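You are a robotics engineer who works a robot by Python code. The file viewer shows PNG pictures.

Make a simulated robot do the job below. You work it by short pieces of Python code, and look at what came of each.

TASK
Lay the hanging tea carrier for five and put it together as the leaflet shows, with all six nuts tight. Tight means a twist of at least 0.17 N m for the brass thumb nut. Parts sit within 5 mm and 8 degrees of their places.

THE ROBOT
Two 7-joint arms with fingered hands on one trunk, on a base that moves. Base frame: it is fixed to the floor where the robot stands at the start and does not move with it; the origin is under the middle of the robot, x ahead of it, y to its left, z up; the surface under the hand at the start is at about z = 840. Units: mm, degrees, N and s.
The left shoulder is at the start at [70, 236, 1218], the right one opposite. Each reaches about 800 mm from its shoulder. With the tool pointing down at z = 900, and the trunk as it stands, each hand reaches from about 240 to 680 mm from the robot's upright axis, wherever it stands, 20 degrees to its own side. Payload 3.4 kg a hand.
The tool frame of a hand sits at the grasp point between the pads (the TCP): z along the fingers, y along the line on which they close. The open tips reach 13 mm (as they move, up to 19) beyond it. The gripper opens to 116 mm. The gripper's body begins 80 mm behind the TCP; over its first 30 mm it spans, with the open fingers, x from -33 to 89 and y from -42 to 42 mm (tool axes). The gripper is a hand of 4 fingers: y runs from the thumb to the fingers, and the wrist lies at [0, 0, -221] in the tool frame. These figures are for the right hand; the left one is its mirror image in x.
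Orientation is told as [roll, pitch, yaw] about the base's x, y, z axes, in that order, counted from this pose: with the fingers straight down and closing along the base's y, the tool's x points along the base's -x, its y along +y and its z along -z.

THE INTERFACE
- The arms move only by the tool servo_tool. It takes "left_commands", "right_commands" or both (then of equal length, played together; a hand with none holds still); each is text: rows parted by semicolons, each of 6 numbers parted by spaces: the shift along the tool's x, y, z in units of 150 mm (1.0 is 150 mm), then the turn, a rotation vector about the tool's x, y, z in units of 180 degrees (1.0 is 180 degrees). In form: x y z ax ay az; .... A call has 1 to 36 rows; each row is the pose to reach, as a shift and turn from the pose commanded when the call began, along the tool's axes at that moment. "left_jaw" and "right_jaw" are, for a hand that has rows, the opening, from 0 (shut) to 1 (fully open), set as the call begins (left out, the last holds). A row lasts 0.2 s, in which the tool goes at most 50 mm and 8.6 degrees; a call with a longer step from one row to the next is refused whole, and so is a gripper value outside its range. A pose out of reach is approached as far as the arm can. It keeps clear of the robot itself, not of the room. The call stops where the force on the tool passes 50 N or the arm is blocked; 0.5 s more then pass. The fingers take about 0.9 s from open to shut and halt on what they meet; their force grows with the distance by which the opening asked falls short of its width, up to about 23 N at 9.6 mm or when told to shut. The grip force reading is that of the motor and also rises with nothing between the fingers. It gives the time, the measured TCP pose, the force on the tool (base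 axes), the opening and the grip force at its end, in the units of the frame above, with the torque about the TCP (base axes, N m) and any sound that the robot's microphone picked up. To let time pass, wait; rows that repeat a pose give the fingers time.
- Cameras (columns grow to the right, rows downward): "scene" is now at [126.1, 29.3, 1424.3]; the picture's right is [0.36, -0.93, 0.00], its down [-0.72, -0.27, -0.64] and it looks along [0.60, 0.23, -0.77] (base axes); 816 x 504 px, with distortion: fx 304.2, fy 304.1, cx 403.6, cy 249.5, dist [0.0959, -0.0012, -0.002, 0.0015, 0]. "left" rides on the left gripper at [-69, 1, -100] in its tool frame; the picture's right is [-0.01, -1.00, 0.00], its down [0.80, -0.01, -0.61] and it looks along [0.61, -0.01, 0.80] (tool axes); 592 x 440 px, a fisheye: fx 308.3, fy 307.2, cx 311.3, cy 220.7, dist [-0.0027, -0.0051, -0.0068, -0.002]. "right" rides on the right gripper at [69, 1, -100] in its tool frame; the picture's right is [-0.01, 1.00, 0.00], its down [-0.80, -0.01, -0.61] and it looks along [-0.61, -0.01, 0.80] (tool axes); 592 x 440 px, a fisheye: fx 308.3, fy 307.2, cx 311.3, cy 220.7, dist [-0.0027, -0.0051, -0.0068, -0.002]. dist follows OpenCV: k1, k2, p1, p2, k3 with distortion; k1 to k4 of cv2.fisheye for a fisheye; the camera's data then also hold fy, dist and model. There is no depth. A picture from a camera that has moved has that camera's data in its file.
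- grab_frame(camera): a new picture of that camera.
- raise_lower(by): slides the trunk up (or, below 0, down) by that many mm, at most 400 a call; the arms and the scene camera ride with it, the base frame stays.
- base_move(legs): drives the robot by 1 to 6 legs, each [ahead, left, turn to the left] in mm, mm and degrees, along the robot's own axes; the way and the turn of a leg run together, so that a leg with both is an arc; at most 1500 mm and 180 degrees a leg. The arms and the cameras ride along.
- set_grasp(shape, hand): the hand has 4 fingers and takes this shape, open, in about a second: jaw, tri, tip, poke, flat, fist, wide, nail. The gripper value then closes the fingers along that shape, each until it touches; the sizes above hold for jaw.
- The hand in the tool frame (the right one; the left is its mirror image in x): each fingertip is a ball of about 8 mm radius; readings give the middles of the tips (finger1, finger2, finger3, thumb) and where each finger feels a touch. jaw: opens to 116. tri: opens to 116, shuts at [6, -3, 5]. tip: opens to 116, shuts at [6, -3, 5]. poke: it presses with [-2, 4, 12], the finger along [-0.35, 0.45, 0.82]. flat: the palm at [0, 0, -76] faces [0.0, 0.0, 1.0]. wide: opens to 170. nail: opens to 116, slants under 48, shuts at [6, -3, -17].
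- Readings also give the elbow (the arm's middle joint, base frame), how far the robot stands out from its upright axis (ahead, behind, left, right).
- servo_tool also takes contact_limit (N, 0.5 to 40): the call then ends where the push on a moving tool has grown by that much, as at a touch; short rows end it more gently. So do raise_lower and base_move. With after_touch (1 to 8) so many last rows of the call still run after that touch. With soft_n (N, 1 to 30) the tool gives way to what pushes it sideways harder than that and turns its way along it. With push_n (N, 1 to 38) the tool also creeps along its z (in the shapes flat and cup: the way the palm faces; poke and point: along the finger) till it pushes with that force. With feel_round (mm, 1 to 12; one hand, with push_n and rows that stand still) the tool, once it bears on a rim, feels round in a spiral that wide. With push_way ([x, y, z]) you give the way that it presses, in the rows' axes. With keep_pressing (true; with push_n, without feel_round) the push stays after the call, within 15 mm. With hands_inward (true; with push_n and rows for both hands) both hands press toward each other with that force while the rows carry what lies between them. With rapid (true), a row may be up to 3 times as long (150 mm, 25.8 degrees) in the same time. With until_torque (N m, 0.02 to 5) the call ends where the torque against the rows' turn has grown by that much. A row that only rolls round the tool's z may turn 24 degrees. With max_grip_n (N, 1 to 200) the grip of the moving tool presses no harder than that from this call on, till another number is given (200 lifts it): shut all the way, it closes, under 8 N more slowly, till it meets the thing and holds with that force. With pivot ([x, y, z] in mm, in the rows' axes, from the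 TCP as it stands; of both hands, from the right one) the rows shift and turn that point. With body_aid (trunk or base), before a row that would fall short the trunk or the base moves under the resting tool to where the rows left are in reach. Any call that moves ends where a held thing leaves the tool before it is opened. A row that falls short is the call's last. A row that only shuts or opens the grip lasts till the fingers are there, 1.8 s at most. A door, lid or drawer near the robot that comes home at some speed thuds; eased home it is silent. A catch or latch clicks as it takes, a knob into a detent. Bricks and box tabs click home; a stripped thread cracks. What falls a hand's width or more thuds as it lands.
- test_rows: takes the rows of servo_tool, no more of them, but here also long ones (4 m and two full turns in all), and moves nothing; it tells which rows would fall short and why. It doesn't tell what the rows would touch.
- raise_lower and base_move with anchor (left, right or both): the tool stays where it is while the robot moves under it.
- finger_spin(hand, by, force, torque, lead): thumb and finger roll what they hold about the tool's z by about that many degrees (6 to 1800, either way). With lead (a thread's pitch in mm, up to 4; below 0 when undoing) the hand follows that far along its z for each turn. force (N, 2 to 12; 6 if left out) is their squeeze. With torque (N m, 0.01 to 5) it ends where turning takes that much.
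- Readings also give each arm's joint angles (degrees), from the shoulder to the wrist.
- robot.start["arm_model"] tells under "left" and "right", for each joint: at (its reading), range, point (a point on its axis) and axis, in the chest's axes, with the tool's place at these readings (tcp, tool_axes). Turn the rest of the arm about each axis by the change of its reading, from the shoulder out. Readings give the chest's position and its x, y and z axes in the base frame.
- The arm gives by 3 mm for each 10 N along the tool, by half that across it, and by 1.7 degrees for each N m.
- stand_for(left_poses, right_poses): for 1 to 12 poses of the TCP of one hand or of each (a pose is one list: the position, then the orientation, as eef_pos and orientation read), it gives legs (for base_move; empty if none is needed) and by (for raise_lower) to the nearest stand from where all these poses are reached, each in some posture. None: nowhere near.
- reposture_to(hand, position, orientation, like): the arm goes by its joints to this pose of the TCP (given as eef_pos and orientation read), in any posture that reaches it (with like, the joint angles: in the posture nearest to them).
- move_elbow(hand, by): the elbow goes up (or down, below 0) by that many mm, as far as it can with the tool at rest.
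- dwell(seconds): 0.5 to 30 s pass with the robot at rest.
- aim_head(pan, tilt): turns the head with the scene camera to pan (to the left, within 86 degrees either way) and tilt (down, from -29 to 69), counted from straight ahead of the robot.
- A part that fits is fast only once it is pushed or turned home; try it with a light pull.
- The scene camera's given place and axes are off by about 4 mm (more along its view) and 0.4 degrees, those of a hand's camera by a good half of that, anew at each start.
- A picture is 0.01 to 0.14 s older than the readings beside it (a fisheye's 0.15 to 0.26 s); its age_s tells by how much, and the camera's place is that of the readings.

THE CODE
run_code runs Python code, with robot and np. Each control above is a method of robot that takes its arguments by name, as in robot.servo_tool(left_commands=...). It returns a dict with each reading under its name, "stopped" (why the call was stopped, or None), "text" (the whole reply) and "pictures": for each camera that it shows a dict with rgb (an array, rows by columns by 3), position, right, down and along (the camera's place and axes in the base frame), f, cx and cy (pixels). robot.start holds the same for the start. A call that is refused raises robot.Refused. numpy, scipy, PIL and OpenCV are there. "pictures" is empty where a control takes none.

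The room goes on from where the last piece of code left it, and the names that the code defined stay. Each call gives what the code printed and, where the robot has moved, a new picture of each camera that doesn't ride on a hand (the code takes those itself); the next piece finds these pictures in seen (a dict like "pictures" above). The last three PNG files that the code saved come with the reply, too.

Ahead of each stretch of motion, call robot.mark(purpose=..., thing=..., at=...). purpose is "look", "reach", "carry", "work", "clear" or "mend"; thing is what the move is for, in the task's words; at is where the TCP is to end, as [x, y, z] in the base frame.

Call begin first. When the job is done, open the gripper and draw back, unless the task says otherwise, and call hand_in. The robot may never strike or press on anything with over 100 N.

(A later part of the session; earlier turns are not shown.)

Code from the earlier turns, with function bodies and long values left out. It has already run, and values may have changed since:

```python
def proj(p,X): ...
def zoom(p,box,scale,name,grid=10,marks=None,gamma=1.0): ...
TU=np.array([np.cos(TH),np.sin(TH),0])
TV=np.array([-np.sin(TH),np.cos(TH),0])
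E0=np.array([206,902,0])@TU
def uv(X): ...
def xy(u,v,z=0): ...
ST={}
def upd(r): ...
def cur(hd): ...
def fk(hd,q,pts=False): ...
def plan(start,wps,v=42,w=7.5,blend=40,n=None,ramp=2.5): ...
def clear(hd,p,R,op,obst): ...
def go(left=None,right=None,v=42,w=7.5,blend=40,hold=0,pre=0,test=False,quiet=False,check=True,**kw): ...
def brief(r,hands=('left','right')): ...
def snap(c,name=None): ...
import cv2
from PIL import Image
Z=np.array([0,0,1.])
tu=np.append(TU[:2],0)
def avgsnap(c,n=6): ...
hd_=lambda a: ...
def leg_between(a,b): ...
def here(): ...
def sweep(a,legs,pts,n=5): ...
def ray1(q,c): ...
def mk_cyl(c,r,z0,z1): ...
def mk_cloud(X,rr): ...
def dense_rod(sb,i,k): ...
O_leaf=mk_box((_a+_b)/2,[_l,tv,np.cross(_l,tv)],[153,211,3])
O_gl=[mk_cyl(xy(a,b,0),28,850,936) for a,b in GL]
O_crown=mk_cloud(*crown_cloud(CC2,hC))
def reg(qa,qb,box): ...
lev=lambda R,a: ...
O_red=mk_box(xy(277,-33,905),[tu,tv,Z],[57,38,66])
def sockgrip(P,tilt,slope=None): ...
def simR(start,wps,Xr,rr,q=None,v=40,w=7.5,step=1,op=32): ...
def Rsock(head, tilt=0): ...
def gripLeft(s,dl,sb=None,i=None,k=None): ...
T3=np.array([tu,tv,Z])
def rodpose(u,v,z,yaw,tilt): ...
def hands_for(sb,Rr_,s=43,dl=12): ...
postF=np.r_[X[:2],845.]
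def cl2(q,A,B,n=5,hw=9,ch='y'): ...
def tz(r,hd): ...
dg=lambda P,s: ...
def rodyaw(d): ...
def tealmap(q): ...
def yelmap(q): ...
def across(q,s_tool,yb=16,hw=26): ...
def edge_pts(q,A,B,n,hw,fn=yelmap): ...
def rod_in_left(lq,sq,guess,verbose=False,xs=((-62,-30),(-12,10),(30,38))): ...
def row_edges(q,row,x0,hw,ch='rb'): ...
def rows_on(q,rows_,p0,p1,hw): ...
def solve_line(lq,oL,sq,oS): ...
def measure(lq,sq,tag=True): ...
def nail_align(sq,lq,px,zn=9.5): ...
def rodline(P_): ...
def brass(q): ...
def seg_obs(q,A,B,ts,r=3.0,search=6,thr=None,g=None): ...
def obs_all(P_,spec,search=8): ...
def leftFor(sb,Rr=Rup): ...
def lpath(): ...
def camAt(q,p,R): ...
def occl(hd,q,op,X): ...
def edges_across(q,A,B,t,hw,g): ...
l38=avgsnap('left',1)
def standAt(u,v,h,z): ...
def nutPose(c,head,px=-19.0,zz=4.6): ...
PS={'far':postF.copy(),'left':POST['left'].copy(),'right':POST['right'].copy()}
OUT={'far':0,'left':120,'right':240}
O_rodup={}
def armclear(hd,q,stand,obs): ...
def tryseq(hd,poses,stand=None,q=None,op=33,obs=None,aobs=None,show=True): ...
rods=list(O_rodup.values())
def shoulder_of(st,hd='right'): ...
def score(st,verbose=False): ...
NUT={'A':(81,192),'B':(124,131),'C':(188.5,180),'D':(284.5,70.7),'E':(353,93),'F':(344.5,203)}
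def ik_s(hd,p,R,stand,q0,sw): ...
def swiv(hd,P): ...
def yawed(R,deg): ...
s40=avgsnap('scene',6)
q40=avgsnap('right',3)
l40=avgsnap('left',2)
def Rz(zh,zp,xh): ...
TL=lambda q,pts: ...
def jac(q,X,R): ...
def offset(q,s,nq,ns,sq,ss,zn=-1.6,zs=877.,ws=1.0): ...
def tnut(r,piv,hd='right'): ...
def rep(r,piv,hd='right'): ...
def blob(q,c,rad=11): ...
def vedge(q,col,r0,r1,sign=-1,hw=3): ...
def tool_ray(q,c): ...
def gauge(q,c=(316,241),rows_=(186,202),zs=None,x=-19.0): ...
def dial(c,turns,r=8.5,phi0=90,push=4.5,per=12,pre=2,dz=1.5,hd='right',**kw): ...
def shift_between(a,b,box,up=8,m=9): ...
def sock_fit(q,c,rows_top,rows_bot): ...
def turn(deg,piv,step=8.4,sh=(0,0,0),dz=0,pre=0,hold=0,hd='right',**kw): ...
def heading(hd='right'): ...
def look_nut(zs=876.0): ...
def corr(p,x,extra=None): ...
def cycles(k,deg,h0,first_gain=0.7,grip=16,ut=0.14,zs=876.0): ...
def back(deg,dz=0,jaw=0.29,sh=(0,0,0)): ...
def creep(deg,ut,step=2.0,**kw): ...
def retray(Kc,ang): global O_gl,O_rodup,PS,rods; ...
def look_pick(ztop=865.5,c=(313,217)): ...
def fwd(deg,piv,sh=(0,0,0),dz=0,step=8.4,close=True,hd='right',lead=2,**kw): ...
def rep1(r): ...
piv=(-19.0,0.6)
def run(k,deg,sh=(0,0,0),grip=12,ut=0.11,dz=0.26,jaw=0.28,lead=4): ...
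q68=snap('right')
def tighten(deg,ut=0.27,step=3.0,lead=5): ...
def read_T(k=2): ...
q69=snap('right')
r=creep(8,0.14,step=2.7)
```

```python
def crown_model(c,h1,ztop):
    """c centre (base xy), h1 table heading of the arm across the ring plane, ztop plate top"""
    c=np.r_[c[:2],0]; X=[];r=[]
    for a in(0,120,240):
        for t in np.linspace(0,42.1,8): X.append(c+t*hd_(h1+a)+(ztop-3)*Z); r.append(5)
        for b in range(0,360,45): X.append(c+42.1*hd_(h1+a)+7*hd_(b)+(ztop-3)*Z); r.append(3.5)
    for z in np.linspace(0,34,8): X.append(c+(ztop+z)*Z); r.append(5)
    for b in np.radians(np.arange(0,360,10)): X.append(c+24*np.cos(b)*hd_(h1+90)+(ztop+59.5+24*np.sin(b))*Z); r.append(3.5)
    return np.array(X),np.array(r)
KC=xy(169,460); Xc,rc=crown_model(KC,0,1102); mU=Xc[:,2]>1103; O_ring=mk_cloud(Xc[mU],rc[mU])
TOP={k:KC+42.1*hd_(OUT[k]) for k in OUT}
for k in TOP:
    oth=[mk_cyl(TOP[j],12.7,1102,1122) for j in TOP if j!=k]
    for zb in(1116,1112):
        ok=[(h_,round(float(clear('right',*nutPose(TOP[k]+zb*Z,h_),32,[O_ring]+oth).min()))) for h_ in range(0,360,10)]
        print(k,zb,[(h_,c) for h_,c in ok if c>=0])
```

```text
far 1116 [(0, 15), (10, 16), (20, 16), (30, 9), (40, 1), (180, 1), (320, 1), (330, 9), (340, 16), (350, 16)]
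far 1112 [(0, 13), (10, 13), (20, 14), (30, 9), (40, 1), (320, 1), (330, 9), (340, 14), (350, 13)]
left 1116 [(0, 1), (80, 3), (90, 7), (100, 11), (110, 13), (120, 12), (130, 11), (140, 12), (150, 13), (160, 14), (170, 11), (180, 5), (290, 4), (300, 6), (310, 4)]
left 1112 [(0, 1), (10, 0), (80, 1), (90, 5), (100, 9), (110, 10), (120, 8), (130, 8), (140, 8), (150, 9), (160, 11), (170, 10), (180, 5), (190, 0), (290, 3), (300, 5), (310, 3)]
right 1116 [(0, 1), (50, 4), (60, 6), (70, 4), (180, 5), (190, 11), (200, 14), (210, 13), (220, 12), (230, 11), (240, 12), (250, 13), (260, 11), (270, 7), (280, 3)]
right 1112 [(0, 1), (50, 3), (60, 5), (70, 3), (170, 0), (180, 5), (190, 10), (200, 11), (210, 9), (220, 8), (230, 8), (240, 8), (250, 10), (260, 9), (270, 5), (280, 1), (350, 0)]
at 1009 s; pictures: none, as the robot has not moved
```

```python
def span(st,c,hs,sw,q=[40,30,-50,90,50,-90,60],obs=None):
    o=[]
    for h_ in hs:
        p_,R_=nutPose(c,h_); q,e=ik_s('right',p_,R_,st,q,sw); ac,A=armclear('right',q,st,obs or rods)
        o.append('%d: q4 %d q6 %d q7 %d sw %d e%.0f cl%d'%(h_,q[3],q[5],q[6],swiv('right',fk('right',q,True)[2]),e,min(ac)))
    return ' | '.join(o)
for (u_,v_,h_) in[(-283,380,30),(-283,410,24),(-279,419,10.2)]:
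    for z_ in(1222,1260):
        st=standAt(u_,v_,h_,z_); print((u_,v_,h_,z_),np.round(uv(shoulder_of(st))),'nuts',{k:int(np.linalg.norm(xy(a+10,b,1086)-shoulder_of(st))) for k,(a,b) in NUT.items() if k in'BDEF'})
        for sw in(30,45): print('   farpost',span(st,postF+45*Z,(55,-40),sw))
    for z_ in(1320,1400):
        st=standAt(u_,v_,h_,z_); print((u_,v_,h_,z_),'nuts',{k:int(np.linalg.norm(xy(a+10,b,1086)-shoulder_of(st))) for k,(a,b) in NUT.items() if k in'BDEF'})
        for sw in(45,):
            for k,hs in(('far',(34,-34)),('left',(180,87)),('right',(272,180))): print('   top',k,span(st,TOP[k]+1114*Z,hs,sw,q=[40,30,-50,90,50,-90,{'far':100,'left':0,'right':-90}[k]],obs=[O_ring]))
```

```text
(-283, 380, 30, 1222) [-103.  212. 1222.] nuts {'B': 284, 'D': 443, 'E': 499, 'F': 477}
   farpost 55: q4 55 q6 -101 q7 78 sw 30 e0 cl27 | -40: q4 60 q6 -103 q7 171 sw 29 e0 cl47
   farpost 55: q4 55 q6 -97 q7 83 sw 45 e0 cl37 | -40: q4 60 q6 -102 q7 171 sw 31 e1 cl49
(-283, 380, 30, 1260) [-103.  212. 1260.] nuts {'B': 304, 'D': 456, 'E': 511, 'F': 489}
   farpost 55: q4 50 q6 -95 q7 77 sw 30 e0 cl27 | -40: q4 56 q6 -97 q7 170 sw 29 e0 cl47
   farpost 55: q4 50 q6 -92 q7 81 sw 45 e0 cl36 | -40: q4 55 q6 -96 q7 171 sw 35 e1 cl50
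(-283, 380, 30, 1320) nuts {'B': 342, 'D': 482, 'E': 534, 'F': 513}
   top far 34: q4 99 q6 -114 q7 136 sw 57 e0 cl91 | -34: q4 103 q6 -114 q7 171 sw 34 e79 cl87
   top left 180: q4 113 q6 -114 q7 10 sw 60 e1 cl80 | 87: q4 105 q6 -114 q7 99 sw 58 e0 cl71
   top right 272: q4 125 q6 -114 q7 -88 sw 62 e1 cl114 | 180: q4 126 q6 -114 q7 8 sw 62 e1 cl110
(-283, 380, 30, 1400) nuts {'B': 401, 'D': 525, 'E': 574, 'F': 554}
   top far 34: q4 97 q6 -113 q7 127 sw 45 e0 cl91 | -34: q4 104 q6 -114 q7 171 sw 22 e42 cl76
   top left 180: q4 111 q6 -114 q7 1 sw 47 e0 cl87 | 87: q4 104 q6 -114 q7 89 sw 45 e0 cl77
   top right 272: q4 124 q6 -114 q7 -98 sw 50 e0 cl115 | 180: q4 124 q6 -114 q7 -1 sw 50 e0 cl112
(-283, 410, 24, 1222) [-121.  225. 1222.] nuts {'B': 303, 'D': 463, 'E': 519, 'F': 495}
   farpost 55: q4 50 q6 -99 q7 74 sw 30 e0 cl20 | -40: q4 55 q6 -101 q7 168 sw 29 e0 cl42
   farpost 55: q4 50 q6 -95 q7 79 sw 45 e0 cl29 | -40: q4 55 q6 -98 q7 171 sw 40 e0 cl48
(-283, 410, 24, 1260) [-121.  225. 1260.] nuts {'B': 322, 'D': 476, 'E': 530, 'F': 506}
   farpost 55: q4 44 q6 -93 q7 73 sw 30 e0 cl21 | -40: q4 50 q6 -95 q7 166 sw 29 e0 cl41
   farpost 55: q4 44 q6 -90 q7 77 sw 45 e0 cl29 | -40: q4 50 q6 -91 q7 171 sw 44 e0 cl49
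(-283, 410, 24, 1320) nuts {'B': 358, 'D': 501, 'E': 553, 'F': 530}
   top far 34: q4 96 q6 -114 q7 132 sw 56 e0 cl89 | -34: q4 98 q6 -114 q7 171 sw 38 e69 cl90
   top left 180: q4 112 q6 -114 q7 6 sw 60 e1 cl82 | 87: q4 105 q6 -114 q7 95 sw 58 e0 cl72
   top right 272: q4 123 q6 -114 q7 -93 sw 62 e1 cl114 | 180: q4 124 q6 -114 q7 4 sw 62 e1 cl110
(-283, 410, 24, 1400) nuts {'B': 415, 'D': 543, 'E': 591, 'F': 570}
   top far 34: q4 95 q6 -113 q7 124 sw 45 e0 cl90 | -34: q4 100 q6 -114 q7 171 sw 26 e35 cl80
   top left 180: q4 111 q6 -114 q7 -2 sw 47 e0 cl89 | 87: q4 103 q6 -114 q7 86 sw 45 e0 cl79
   top right 272: q4 122 q6 -114 q7 -103 sw 50 e0 cl115 | 180: q4 123 q6 -114 q7 -5 sw 50 e0 cl112
(-279, 419, 10.2, 1222) [-166.  200. 1222.] nuts {'B': 336, 'D': 497, 'E': 556, 'F': 538}
   farpost 55: q4 11 q6 -79 q7 68 sw 29 e12 cl9 | -40: q4 11 q6 -79 q7 160 sw 29 e6 cl27
   farpost 55: q4 11 q6 -79 q7 68 sw 44 e12 cl9 | -40: q4 11 q6 -79 q7 160 sw 44 e6 cl27
(-279, 419, 10.2, 1260) [-166.  200. 1260.] nuts {'B': 353, 'D': 509, 'E': 567, 'F': 548}
   farpost 55: q4 11 q6 -74 q7 68 sw 29 e17 cl11 | -40: q4 11 q6 -74 q7 161 sw 29 e11 cl30
   farpost 55: q4 11 q6 -74 q7 68 sw 44 e17 cl11 | -40: q4 11 q6 -74 q7 161 sw 44 e11 cl30
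(-279, 419, 10.2, 1320) nuts {'B': 386, 'D': 532, 'E': 588, 'F': 570}
   top far 34: q4 80 q6 -114 q7 122 sw 50 e0 cl85 | -34: q4 77 q6 -114 q7 171 sw 40 e45 cl87
   top left 180: q4 99 q6 -114 q7 -2 sw 57 e0 cl87 | 87: q4 90 q6 -114 q7 85 sw 54 e0 cl77
   top right 272: q4 110 q6 -114 q7 -100 sw 59 e1 cl115 | 180: q4 112 q6 -114 q7 -3 sw 60 e1 cl112
(-279, 419, 10.2, 1400) nuts {'B': 439, 'D': 572, 'E': 624, 'F': 607}
   top far 34: q4 79 q6 -109 q7 117 sw 45 e0 cl94 | -34: q4 82 q6 -114 q7 171 sw 26 e13 cl86
   top left 180: q4 98 q6 -113 q7 -11 sw 45 e0 cl95 | 87: q4 89 q6 -111 q7 78 sw 44 e0 cl88
   top right 272: q4 109 q6 -114 q7 -109 sw 47 e0 cl115 | 180: q4 111 q6 -114 q7 -13 sw 47 e0 cl113
at 1009 s; pictures: none, as the robot has not moved
```

```python
PS['left']=xy(82.0,606.8,845); PS['right']=xy(85.0,309.3,845)
for k in PS:
    X_,r_=dense_rod(PS[k],-hd_(OUT[k]-(2 if k!='far' else 0)),Z); m=r_<11; O_rodup[k]=mk_cloud(X_[m],r_[m])
rods=list(O_rodup.values())
pR,RR=cur('right')
wps=[nutPose(xy(77,614,918),80),nutPose(xy(42,590,960),120),nutPose(xy(45,450,985),160),nutPose(xy(72,290,985),150),nutPose(xy(150,140,1000),95)]
pl=plan((pR,RR),wps,v=42,w=8,blend=25); print(len(pl))
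q=tryseq('right',pl,None,None,32,obs=[O_rodup['right'],O_rodup['left'],O_gl[0],O_gl[1],O_gl[4],O_crown],aobs=[O_rodup['right'],O_rodup['left']])
tgt=(-283,390,28); leg=leg_between(here(),tgt); print(leg)
sweep(here(),[leg],[(200,-175),(-200,175),(-200,-175)],n=3)
```

```text
25
[ 88. 625. 894.] [ 57 -12 -73  71  51 -99 108] 0.0 hand [160, 9, 94, 169, 9, 376] arm [44, 22] elb [  40.  325. 1085.]
[ 85. 628. 905.] [  58  -12  -73   72   52 -100  104] 0.0 hand [165, 14, 100, 176, 16, 384] arm [45, 25] elb [  42.  328. 1090.]
[ 76. 629. 923.] [  60  -12  -73   74   54 -102   99] 0.0 hand [173, 20, 107, 185, 32, 397] arm [47, 33] elb [  45.  330. 1097.]
[ 70. 627. 931.] [  61  -12  -73   77   56 -103   93] 0.0 hand [175, 22, 109, 190, 38, 403] arm [48, 35] elb [  48.  327. 1100.]
[ 61. 622. 939.] [  61  -11  -74   80   58 -104   87] 0.0 hand [172, 24, 109, 194, 44, 408] arm [49, 40] elb [  52.  323. 1102.]
[ 52. 617. 948.] [  62  -10  -74   83   59 -105   82] 0.0 hand [170, 27, 105, 197, 50, 411] arm [52, 45] elb [  55.  319. 1104.]
[ 43. 611. 956.] [  63   -9  -74   87   61 -106   76] 0.0 hand [166, 30, 100, 197, 57, 413] arm [53, 50] elb [  59.  315. 1107.]
[ 35. 600. 963.] [  63   -7  -75   91   63 -107   71] 0.0 hand [159, 31, 92, 190, 60, 410] arm [54, 55] elb [  63.  306. 1108.]
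[ 31. 578. 969.] [  64   -2  -74   98   65 -108   65] 0.0 hand [143, 25, 74, 172, 57, 392] arm [55, 60] elb [  71.  287. 1107.]
[ 30. 548. 974.] [  64    3  -74  105   67 -109   59] 0.0 hand [120, 25, 53, 147, 55, 367] arm [58, 67] elb [  78.  261. 1106.]
[ 29. 518. 979.] [  64    9  -73  112   69 -110   52] 0.0 hand [101, 30, 41, 125, 60, 344] arm [64, 77] elb [  83.  233. 1107.]
[ 28. 489. 984.] [  63   15  -72  119   71 -110   45] 0.0 hand [85, 40, 39, 107, 71, 323] arm [74, 89] elb [  85.  205. 1108.]
[ 28. 459. 988.] [  63   21  -71  125   73 -111   37] 0.0 hand [73, 54, 39, 92, 87, 302] arm [86, 101] elb [  85.  176. 1111.]
[ 34. 418. 990.] [  62   30  -68  131   75 -110   36] 0.0 hand [64, 70, 41, 77, 110, 273] arm [97, 113] elb [  77.  133. 1112.]
[ 42. 377. 990.] [  60   40  -65  136   77 -109   34] 0.0 hand [44, 93, 57, 59, 138, 246] arm [104, 131] elb [  61.   87. 1118.]
[ 49. 336. 990.] [  57   51  -61  140   79 -107   31] 0.0 hand [21, 124, 81, 58, 166, 224] arm [116, 156] elb [  37.   42. 1130.]
[ 59. 298. 990.] [  56   61  -58  142   81 -103   27] 0.0 hand [32, 151, 110, 71, 192, 201] arm [133, 183] elb [   8.    4. 1148.]
[ 71. 277. 992.] [  55   67  -56  141   83 -101   29] 0.0 hand [42, 164, 127, 82, 207, 180] arm [143, 198] elb [  -8.  -13. 1160.]
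[ 84. 256. 994.] [ 54  71 -54 140  84 -99  32] 0.0 hand [52, 180, 147, 88, 224, 156] arm [155, 213] elb [ -22.  -26. 1171.]
[ 97. 236. 996.] [ 54  76 -53 137  85 -97  34] 0.0 hand [71, 189, 169, 99, 244, 134] arm [169, 230] elb [ -36.  -36. 1182.]
[111. 216. 999.] [ 54  79 -52 135  87 -96  37] 0.0 hand [94, 195, 193, 115, 267, 115] arm [184, 247] elb [ -48.  -43. 1192.]
[ 124.  195. 1001.] [ 54  82 -52 132  88 -95  39] 0.0 hand [120, 205, 218, 135, 288, 100] arm [201, 266] elb [ -58.  -48. 1199.]
[ 138.  175. 1003.] [ 53  84 -52 128  88 -94  42] 0.0 hand [141, 219, 239, 157, 301, 91] arm [219, 285] elb [ -65.  -52. 1206.]
[ 146.  163. 1004.] [ 53  85 -52 126  89 -93  44] 0.0 hand [151, 229, 251, 172, 311, 89] arm [230, 297] elb [ -69.  -53. 1208.]
[ 148.  159. 1005.] [ 53  85 -52 125  89 -93  45] 0.0 hand [155, 233, 254, 177, 315, 88] arm [234, 301] elb [ -69.  -54. 1209.]
[-13.71758773524508, -26.38771656765625, 17.8]
[-281.  410.   16.] [[-40.0, 297.0], [-522.0, 522.0], [-425.0, 186.0]]
[-283.  400.   22.] [[-31.0, 313.0], [-534.0, 487.0], [-402.0, 163.0]]
[-283.  390.   28.] [[-24.0, 329.0], [-542.0, 451.0], [-377.0, 142.0]]
at 1009 s; pictures: none, as the robot has not moved
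```

```python
robot.mark(purpose='reach',thing='thumb nut for the far post',at=[float(v) for v in nutPose(xy(353,93,860),55)[0]])
r=go(right=wps,v=42,w=8,blend=25,pre=1,right_jaw=0.28)
s70=avgsnap('scene',4)
r=upd(robot.base_move(legs=[leg])); brief(r); print(here())
```

```text
right pos [446.7, 222.2, 1002.4] rpy [0.3, 0.2, -77.5] F [0.0, -0.2, 0.3] T [0.01, 0.03, 0.01] w 32.0 gf 0.1 q [73, 88, -72, 128, 90, -91, 45]
  t 1015.3 chest z 1217.6 []
left pos [192.7, 941.8, 1168.2] rpy [83.4, -46.4, -88.2] F [-0.6, -0.8, -0.2] T [-0.02, -0.03, 0.03] w 28.3 gf 0.1 q [-34, 59, 43, 122, 127, -37, -6]
right pos [487.0, 342.2, 1001.3] rpy [0.3, 0.2, -59.7] F [-0.1, 0.9, 0.0] T [0.02, -0.02, -0.02] w 32.0 gf 0.2 q [73, 88, -72, 127, 90, -91, 45]
  t 1016.8 chest z 1217.8 []
(np.float64(-279.9644721111362), np.float64(394.3320261766816), 28.000000000000004)
at 1017 s; pictures: scene
```

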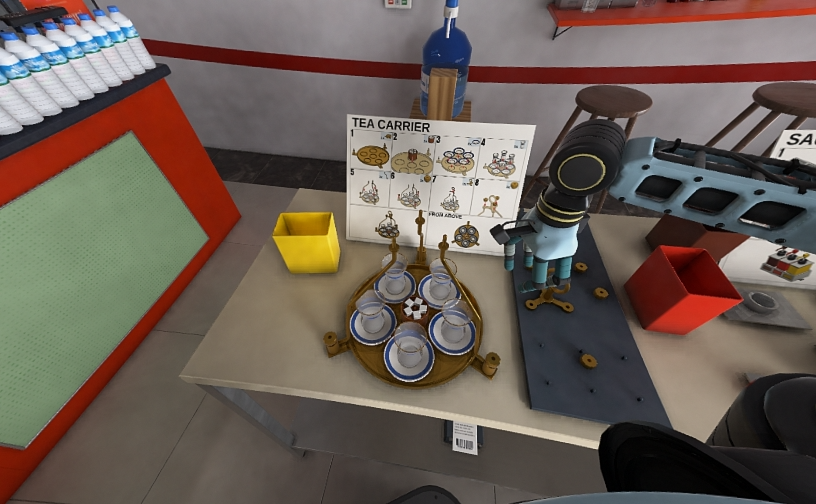

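```python
s71=avgsnap('scene',5); q71=avgsnap('right',3)
Mk=[xy(u_,v_,866) for k,(u_,v_) in NUT.items() if k in'BDEF']+[PS[k]+48.5*Z for k in PS]
zoom(s70,(260,210,470,410),5,'a.png',gamma=0.8,grid=20); zoom(s71,(340,200,700,440),4,'b.png',gamma=0.8,grid=20,marks=proj(s71,Mk)); zoom(q71,(0,0,592,440),2,'c.png',grid=50,marks=proj(q71,Mk))
```

```text
at 1017 s; pictures: a.png, b.png, c.png
```

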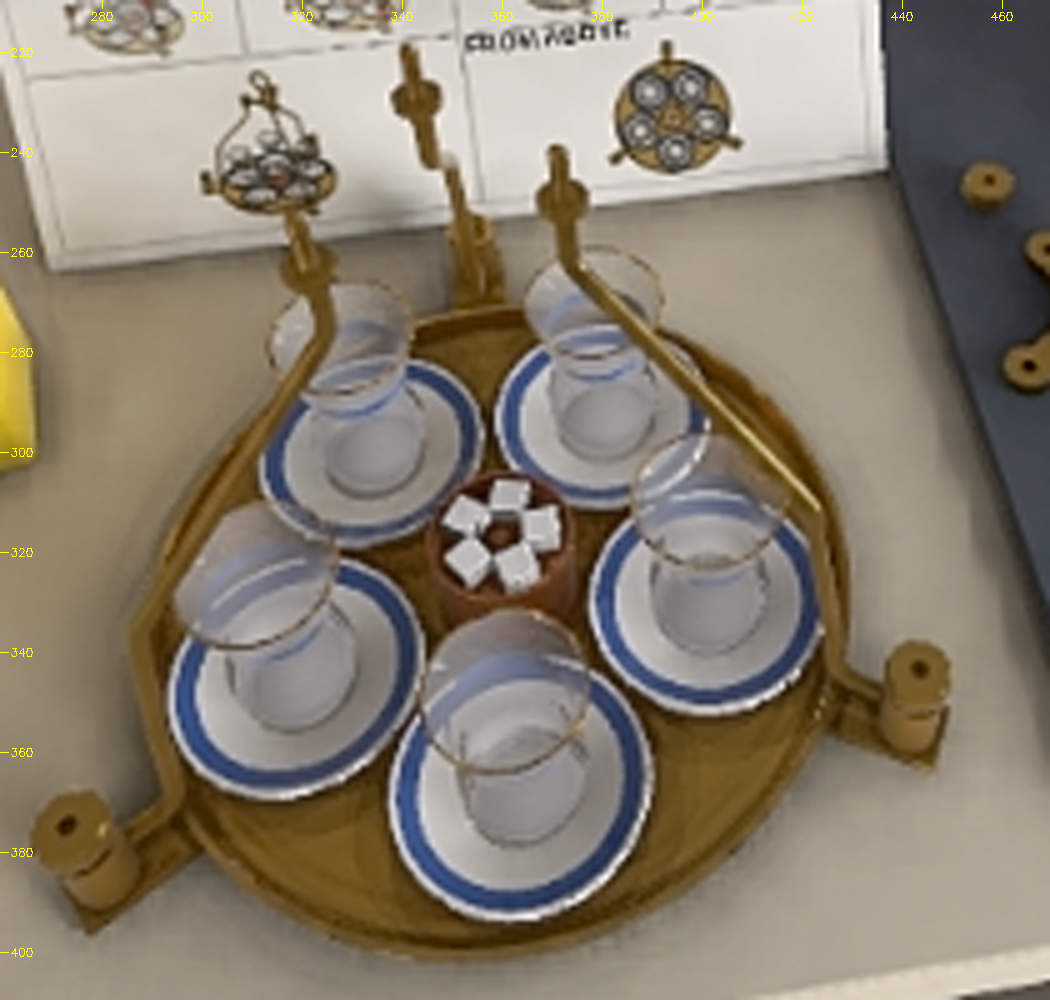

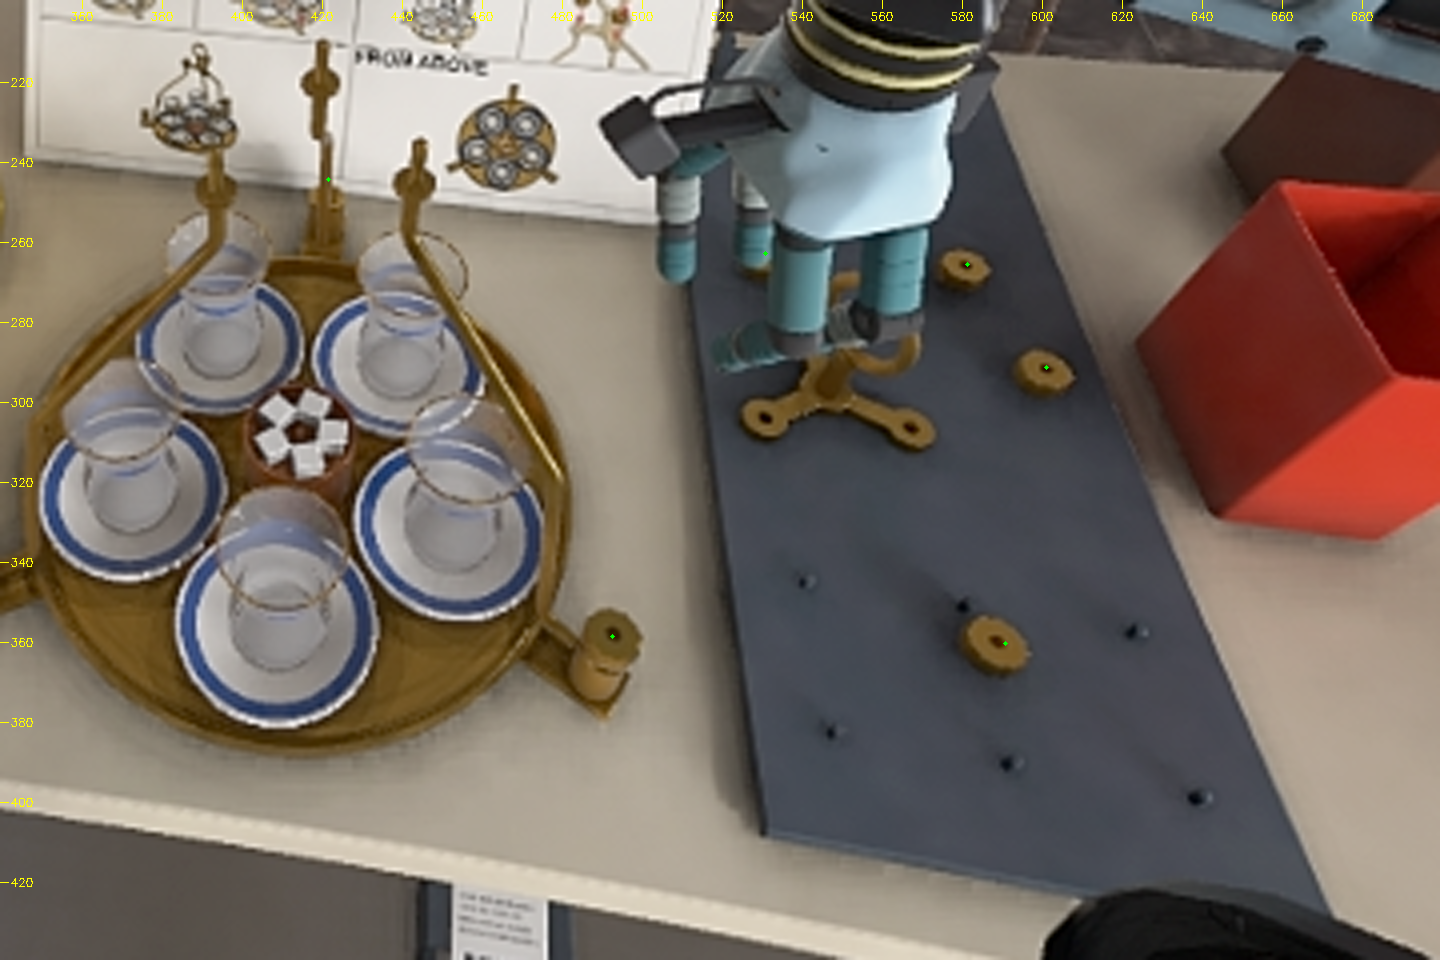

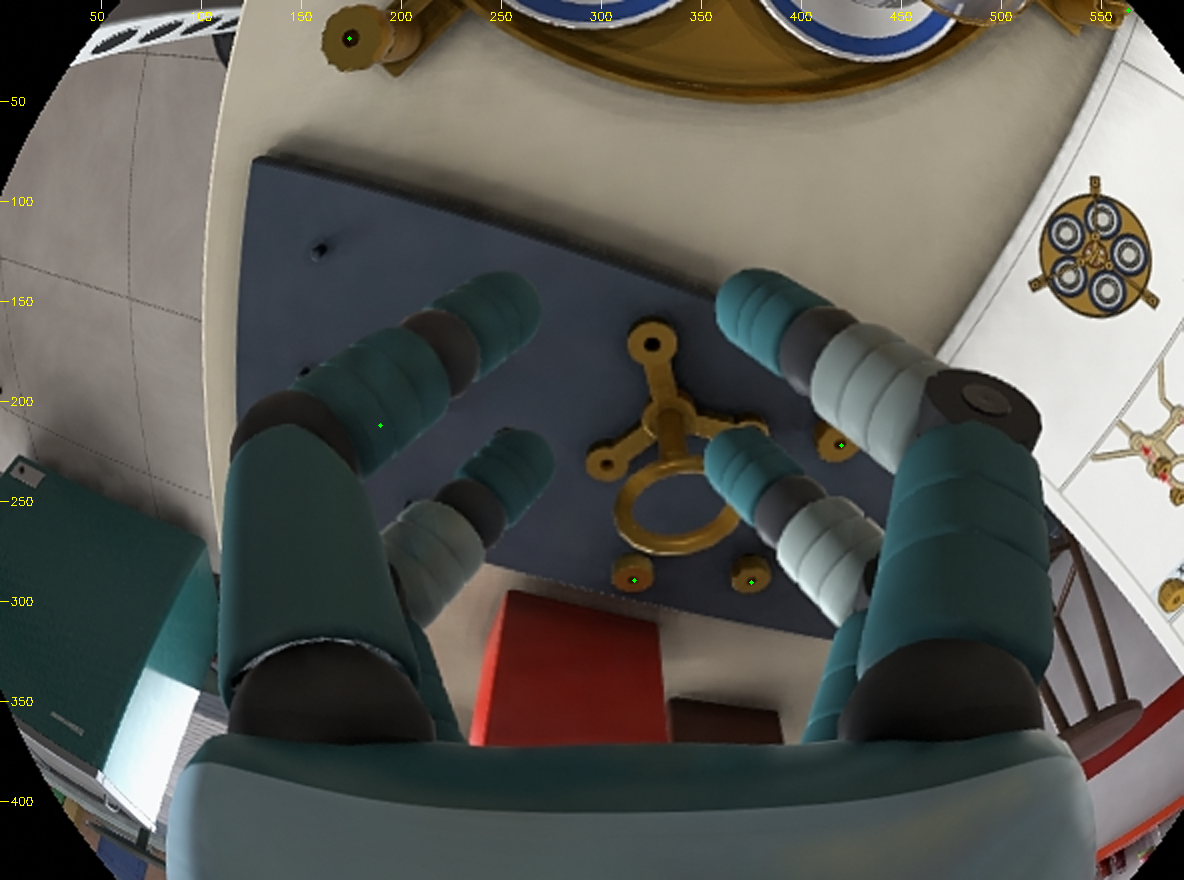

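```python
pR,RR=cur('right')
hE=nutPose(xy(353,93,880),55)
wpsE=[nutPose(xy(335,110,945),62),hE]
pl=plan((pR,RR),wpsE,v=42,w=8); print(len(pl))
q=tryseq('right',pl,None,None,34,obs=[O_crown,O_red,O_leaf],aobs=[O_red,O_rodup['right']])
g=nutPose(xy(353,93,860),55)
wpF=[(g[0]+45*Z,g[1]),nutPose(xy(352,200,935),55),nutPose(xy(348,380,935),52),nutPose(xy(341.5,461.4,921),50)]
pl=plan(g,wpF,v=42); print(len(pl))
q=tryseq('right',pl+[nutPose(xy(341.5,461.4,z_),h_) for z_,h_ in((891,55),(891,20),(887,0),(887,-20),(887,-40),(887,-50),(887,55))],None,q,32,obs=[O_crown,O_rodup['far'],O_gl[2],O_gl[3],O_leaf],aobs=[O_rodup['right'],O_rodup['far'],O_leaf])
```

```text
11
[ 203.  265. 1000.] [ 73  88 -72 126  90 -91  46] 0.0 hand [85, 228, 187] arm [234, 145] elb [  55.   -3. 1215.]
[216. 252. 995.] [ 72  89 -72 123  90 -90  47] 0.0 hand [68, 215, 174] arm [235, 157] elb [  51.   -6. 1216.]
[238. 231. 987.] [ 71  90 -73 118  89 -88  48] 0.0 hand [42, 195, 156] arm [228, 178] elb [  47.   -8. 1216.]
[259. 209. 980.] [ 71  90 -74 113  89 -87  50] 0.0 hand [29, 176, 134] arm [219, 201] elb [  46.   -9. 1216.]
[281. 188. 972.] [ 70  90 -74 107  89 -86  52] 0.0 hand [15, 151, 116] arm [209, 227] elb [  48.   -8. 1215.]
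[303. 167. 964.] [ 70  88 -75 100  89 -85  54] 0.0 hand [14, 123, 106] arm [198, 253] elb [  52.   -5. 1212.]
[324. 147. 956.] [ 69  87 -75  93  88 -84  56] 0.0 hand [29, 100, 106] arm [188, 279] elb [  58.   -0. 1209.]
[338. 132. 945.] [ 69  85 -76  87  88 -83  59] 0.0 hand [42, 84, 103] arm [179, 292] elb [  64.    5. 1205.]
[355. 117. 914.] [ 66  82 -77  79  89 -79  57] 0.0 hand [47, 72, 82] arm [153, 287] elb [  74.   14. 1196.]
[362. 111. 892.] [ 64  79 -78  75  89 -76  58] 0.0 hand [51, 62, 75] arm [133, 284] elb [  81.   21. 1189.]
[364. 109. 885.] [ 64  79 -79  73  89 -75  58] 0.0 hand [53, 60, 73] arm [126, 282] elb [  83.   23. 1186.]
13
[364. 109. 872.] [ 63  78 -79  72  89 -73  57] 0.0 hand [48, 291, 238, 334, 69] arm [281, 327, 151] elb [  85.   26. 1183.]
[364. 110. 895.] [ 65  79 -78  74  89 -76  58] 0.0 hand [55, 291, 237, 333, 75] arm [284, 329, 159] elb [  81.   21. 1189.]
[364. 140. 918.] [ 67  78 -77  78  87 -80  63] 0.0 hand [44, 266, 210, 305, 64] arm [282, 305, 152] elb [  86.   26. 1192.]
[363. 177. 929.] [ 69  75 -76  80  86 -83  68] 0.0 hand [37, 229, 178, 271, 57] arm [266, 274, 140] elb [  96.   36. 1190.]
[363. 215. 937.] [ 71  71 -76  81  85 -85  73] 0.0 hand [45, 192, 148, 236, 31] arm [240, 243, 134] elb [ 107.   51. 1187.]
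[362. 253. 940.] [ 72  66 -76  81  83 -86  78] 0.0 hand [69, 154, 118, 202, 20] arm [214, 212, 134] elb [ 120.   69. 1183.]
[362. 292. 940.] [ 73  61 -76  80  82 -87  83] 0.0 hand [100, 117, 93, 168, 21] arm [189, 182, 134] elb [ 132.   92. 1179.]
[361. 330. 940.] [ 74  55 -77  78  81 -88  87] 0.0 hand [130, 80, 72, 136, 21] arm [165, 155, 135] elb [ 144.  117. 1175.]
[360. 369. 939.] [ 75  49 -77  74  80 -89  90] 0.0 hand [160, 46, 54, 107, 22] arm [143, 129, 135] elb [ 153.  146. 1172.]
[359. 407. 937.] [ 76  42 -78  69  79 -89  93] 0.0 hand [192, 23, 46, 82, 22] arm [120, 104, 135] elb [ 159.  177. 1170.]
[356. 446. 931.] [ 76  35 -79  63  78 -88  95] 0.0 hand [221, -4, 52, 56, 20] arm [97, 79, 134] elb [ 162.  211. 1167.]
[354. 468. 927.] [ 77  31 -79  59  78 -88  96] 0.0 hand [240, 7, 62, 43, 20] arm [82, 64, 133] elb [ 161.  233. 1166.]
[354. 476. 926.] [ 77  29 -79  57  78 -88  96] 0.0 hand [246, 12, 67, 40, 19] arm [76, 59, 133] elb [ 160.  241. 1166.]
[352. 477. 896.] [ 74  28 -80  55  77 -84  90] 0.0 hand [247, 7, 59, 30, 4] arm [68, 50, 118] elb [ 157.  246. 1154.]
[359. 468. 896.] [ 74  28 -78  54  76 -85 123] 0.0 hand [223, 12, 68, 47, 2] arm [74, 58, 112] elb [ 157.  243. 1152.]
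[360. 461. 892.] [ 73  29 -77  55  75 -85 143] 0.0 hand [216, 10, 62, 63, 5] arm [77, 61, 108] elb [ 157.  238. 1149.]
[359. 455. 892.] [ 72  31 -76  57  75 -85 163] 0.0 hand [212, 12, 46, 67, 0] arm [81, 65, 109] elb [ 157.  230. 1146.]
[356. 449. 892.] [  51   18  -29   60   34 -102  172] 0.0 hand [203, 13, 34, 68, 0] arm [51, 48, 112] elb [ 121.  259. 1073.]
[354. 447. 892.] [  47    8   -8   61   12 -107  172] 0.0 hand [201, 9, 30, 65, 1] arm [26, 33, 114] elb [  98.  294. 1052.]
[352. 477. 892.] [  53   12  -26   55   28 -102   77] 0.0 hand [247, 7, 59, 30, 2] arm [27, 23, 115] elb [ 117.  287. 1076.]
at 1017 s; pictures: none, as the robot has not moved
```

```python
print(O_leaf(xy(372,461,846)),O_leaf(xy(399,461,887)),O_leaf(xy(539,461,1098)),O_leaf(xy(386.5,461,887)))
def on_leaf(q,c,u0=372.,sl=167/252.):
    o=uv(q['position']); d=T3@ray1(q,c) if abs((T3@tu)[0]-1)<1e-6 else T3.T@ray1(q,c)
    t=(u0+sl*(o[2]-846)-o[0])/(d[0]-sl*d[2]); return o+t*d
def rectify(q,u0,sl=167/252.,v0=240,v1=680,s0=-15,s1=150,k=3):
    vv,ss=np.meshgrid(np.arange(v1,v0,-1/k),np.arange(s1,s0,-1/k)); c=1/np.hypot(1,sl)
    X=(u0+ss*c*sl+E0)[...,None]*TU+vv[...,None]*TV+(846+ss*c)[...,None]*Z; P=proj(q,X.reshape(-1,3)).reshape(*vv.shape,2).astype(np.float32)
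    return cv2.remap(np.asarray(q['rgb']).astype(np.uint8),P[...,0],P[...,1],cv2.INTER_CUBIC)
ims=[rectify(q,372) for q in(s40,s71,q71,l38,q40,l40)]
Image.fromarray(np.vstack(ims[:3])).save('a.png'); Image.fromarray(np.vstack(ims[3:])).save('b.png')
```

```text
[-1.8] [-2.9] [-1.8] [7.6]
at 1017 s; pictures: a.png, b.png
```

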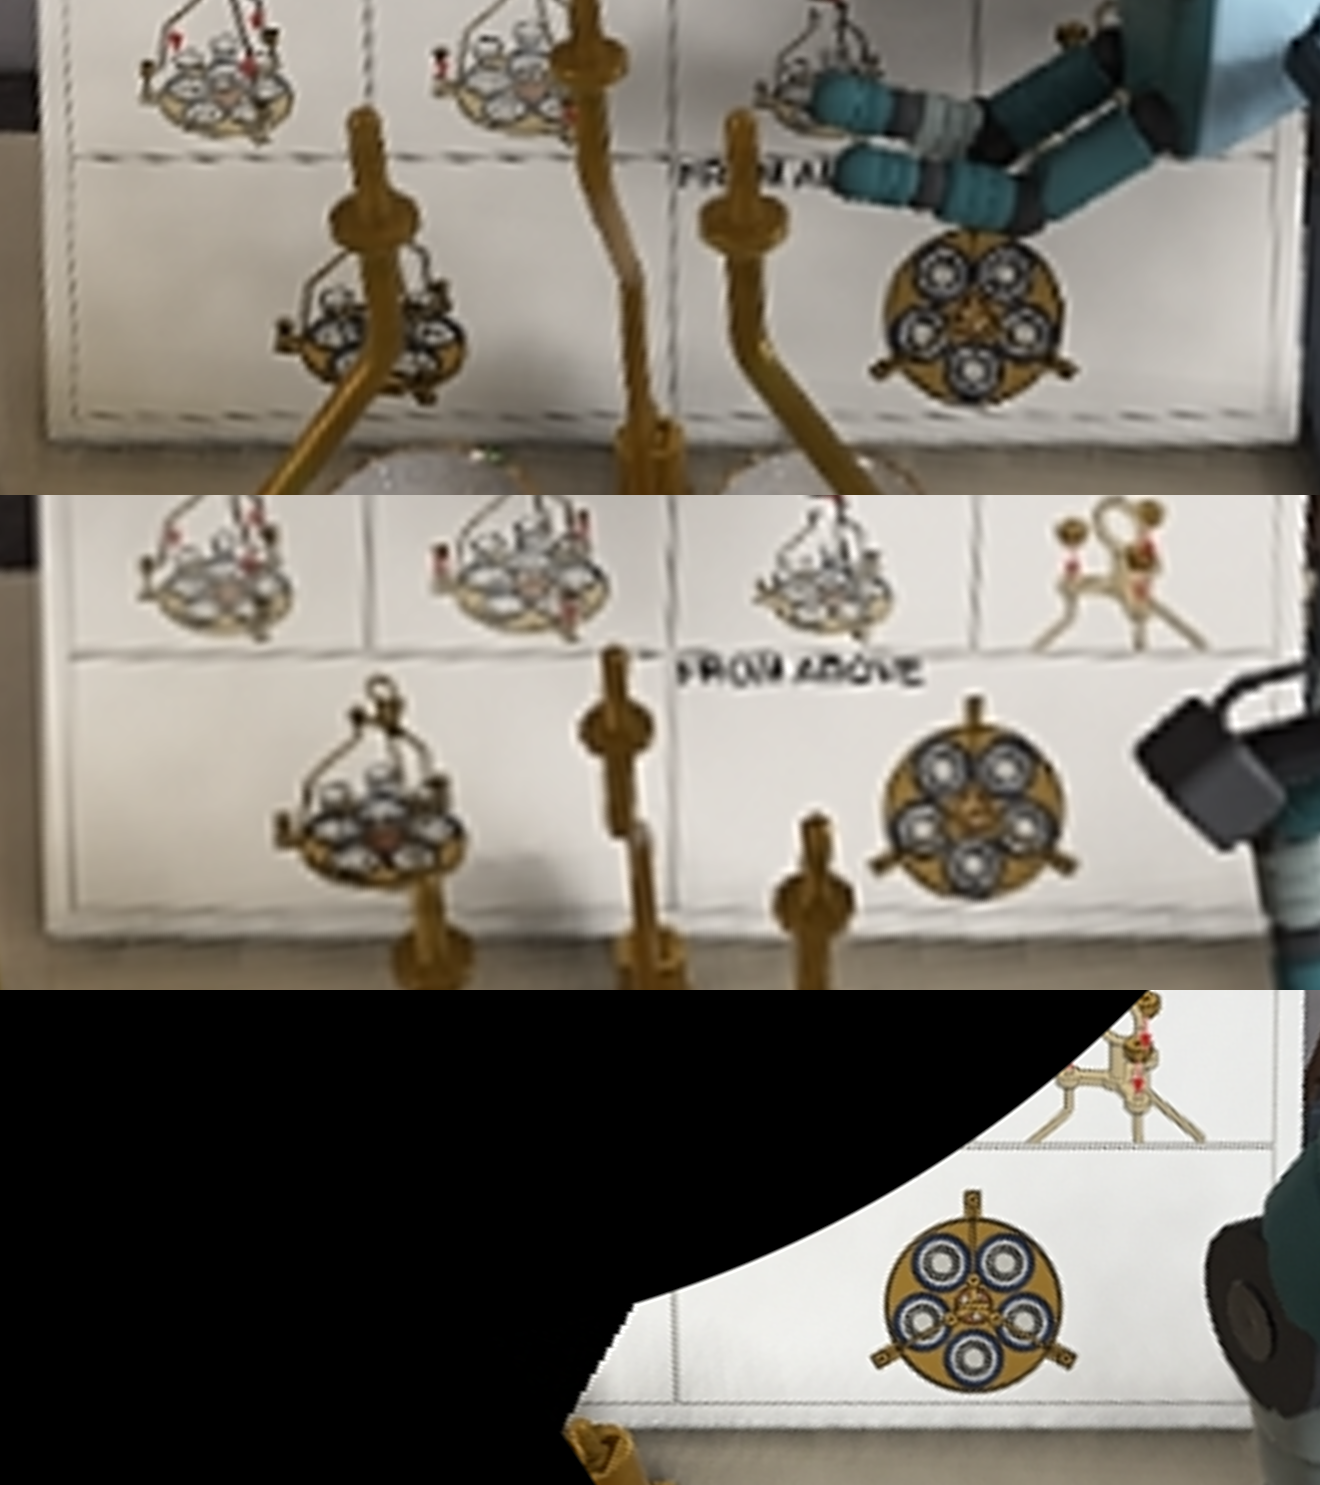

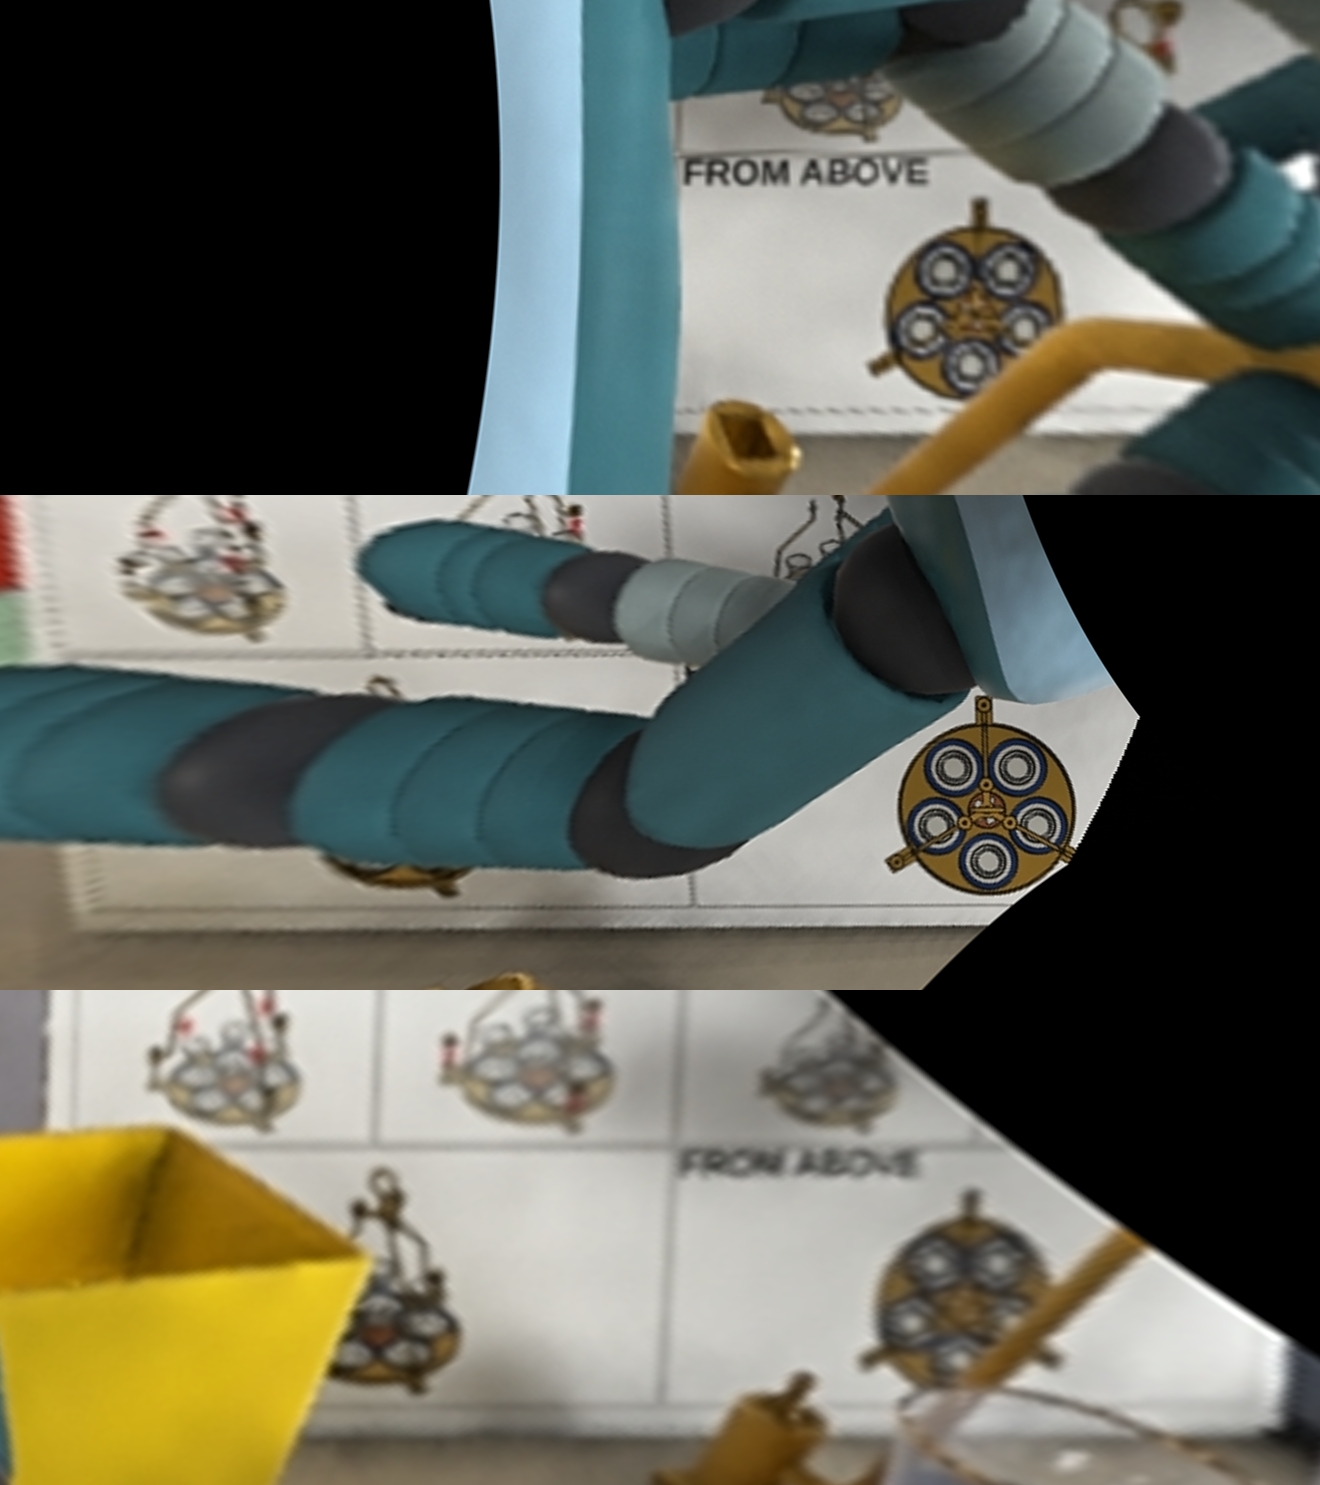

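```python
nl=np.array([-0.852*tu+0.523*Z])[0]; pl0=xy(402.5,461,887)
O_leaf2=lambda P:(np.atleast_2d(P)-pl0)@nl
wpF=[(g[0]+45*Z,g[1]),nutPose(xy(350,200,940),42),nutPose(xy(346,400,938),12),nutPose(xy(343,452,930),22),nutPose(xy(341.5,461.4,921),50)]
pl=plan(g,wpF,v=42,blend=20); print(len(pl))
q=tryseq('right',pl[3:],None,[64,79,-79,73,89,-75,58],25,obs=[O_crown,O_rodup['far'],O_gl[2],O_gl[3],O_leaf2],aobs=[O_rodup['right'],O_rodup['far']])
print([round(float(clear('right',*nutPose(xy(341.5,461.4,887),h_),32,[O_leaf2])[0]),1) for h_ in range(55,-45,-10)])
wpsE=[nutPose(xy(338,110,968),62),hE]
r=go(right=wpsE,v=42,w=8,right_jaw=0.29)
```

```text
16
[364. 179. 933.] [ 70  75 -76  80  86 -84  77] 0.0 hand [42, 226, 179, 270, 22] arm [265, 273] elb [  97.   37. 1191.]
[364. 218. 944.] [ 72  71 -76  81  85 -86  87] 0.0 hand [54, 188, 150, 236, 28] arm [240, 242] elb [ 109.   53. 1188.]
[364. 259. 944.] [ 73  65 -76  81  83 -87  98] 0.0 hand [80, 150, 121, 201, 28] arm [212, 210] elb [ 123.   74. 1183.]
[364. 300. 944.] [ 74  59 -76  79  82 -88 108] 0.0 hand [102, 114, 91, 168, 29] arm [186, 179] elb [ 136.   99. 1179.]
[364. 341. 943.] [ 75  53 -77  75  81 -89 118] 0.0 hand [128, 77, 72, 132, 29] arm [161, 151] elb [ 147.  127. 1175.]
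[365. 382. 943.] [ 76  46 -77  71  80 -89 127] 0.0 hand [157, 40, 65, 103, 30] arm [138, 125] elb [ 156.  160. 1173.]
[363. 419. 940.] [ 77  39 -78  66  79 -89 129] 0.0 hand [188, 21, 67, 80, 30] arm [116, 101] elb [ 161.  192. 1171.]
[360. 455. 934.] [ 77  33 -79  60  78 -89 123] 0.0 hand [219, 20, 75, 61, 28] arm [92, 77] elb [ 162.  224. 1169.]
[359. 463. 932.] [ 77  31 -79  59  78 -88 115] 0.0 hand [227, 18, 74, 54, 27] arm [87, 71] elb [ 162.  231. 1169.]
[357. 468. 930.] [ 77  30 -79  58  79 -88 109] 0.0 hand [234, 16, 72, 49, 27] arm [83, 66] elb [ 161.  235. 1168.]
[355. 472. 927.] [ 77  30 -80  58  79 -87 102] 0.0 hand [241, 14, 69, 44, 27] arm [80, 62] elb [ 161.  238. 1168.]
[354. 475. 926.] [ 77  29 -80  57  79 -87  97] 0.0 hand [245, 13, 68, 42, 27] arm [78, 60] elb [ 161.  240. 1168.]
[354. 476. 926.] [ 77  29 -80  57  79 -87  96] 0.0 hand [247, 12, 67, 41, 27] arm [77, 59] elb [ 161.  241. 1167.]
[8.4, 6.4, 5.5, 5.8, 7.2, 9.7, 9.7, 7.2, 5.8, 5.5]
right pos [674.2, 205.5, 886.7] rpy [-0.2, 0.2, -116.8] F [-0.1, 1.0, 1.0] T [0.01, 0.0, 0.04] w 33.3 gf 0.0 q [60, 79, -74, 74, 89, -75, 57]
  t 1020.2 chest z 1217.8 []
at 1020 s; pictures: scene
```

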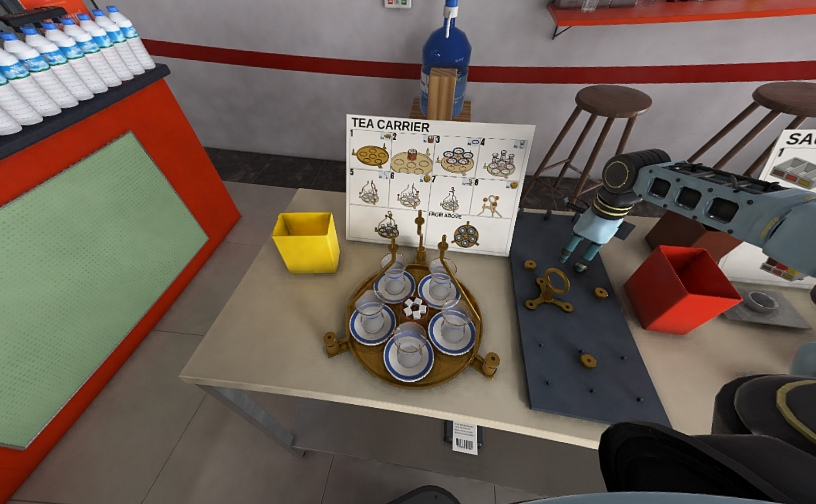

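```python
q72,n=look_pick(866.3)
```

```text
[310.5 210.1] nut [-18.6  -0.6  20.3] [352.9  92.5 866.3]
at 1020 s; pictures: b.png
```

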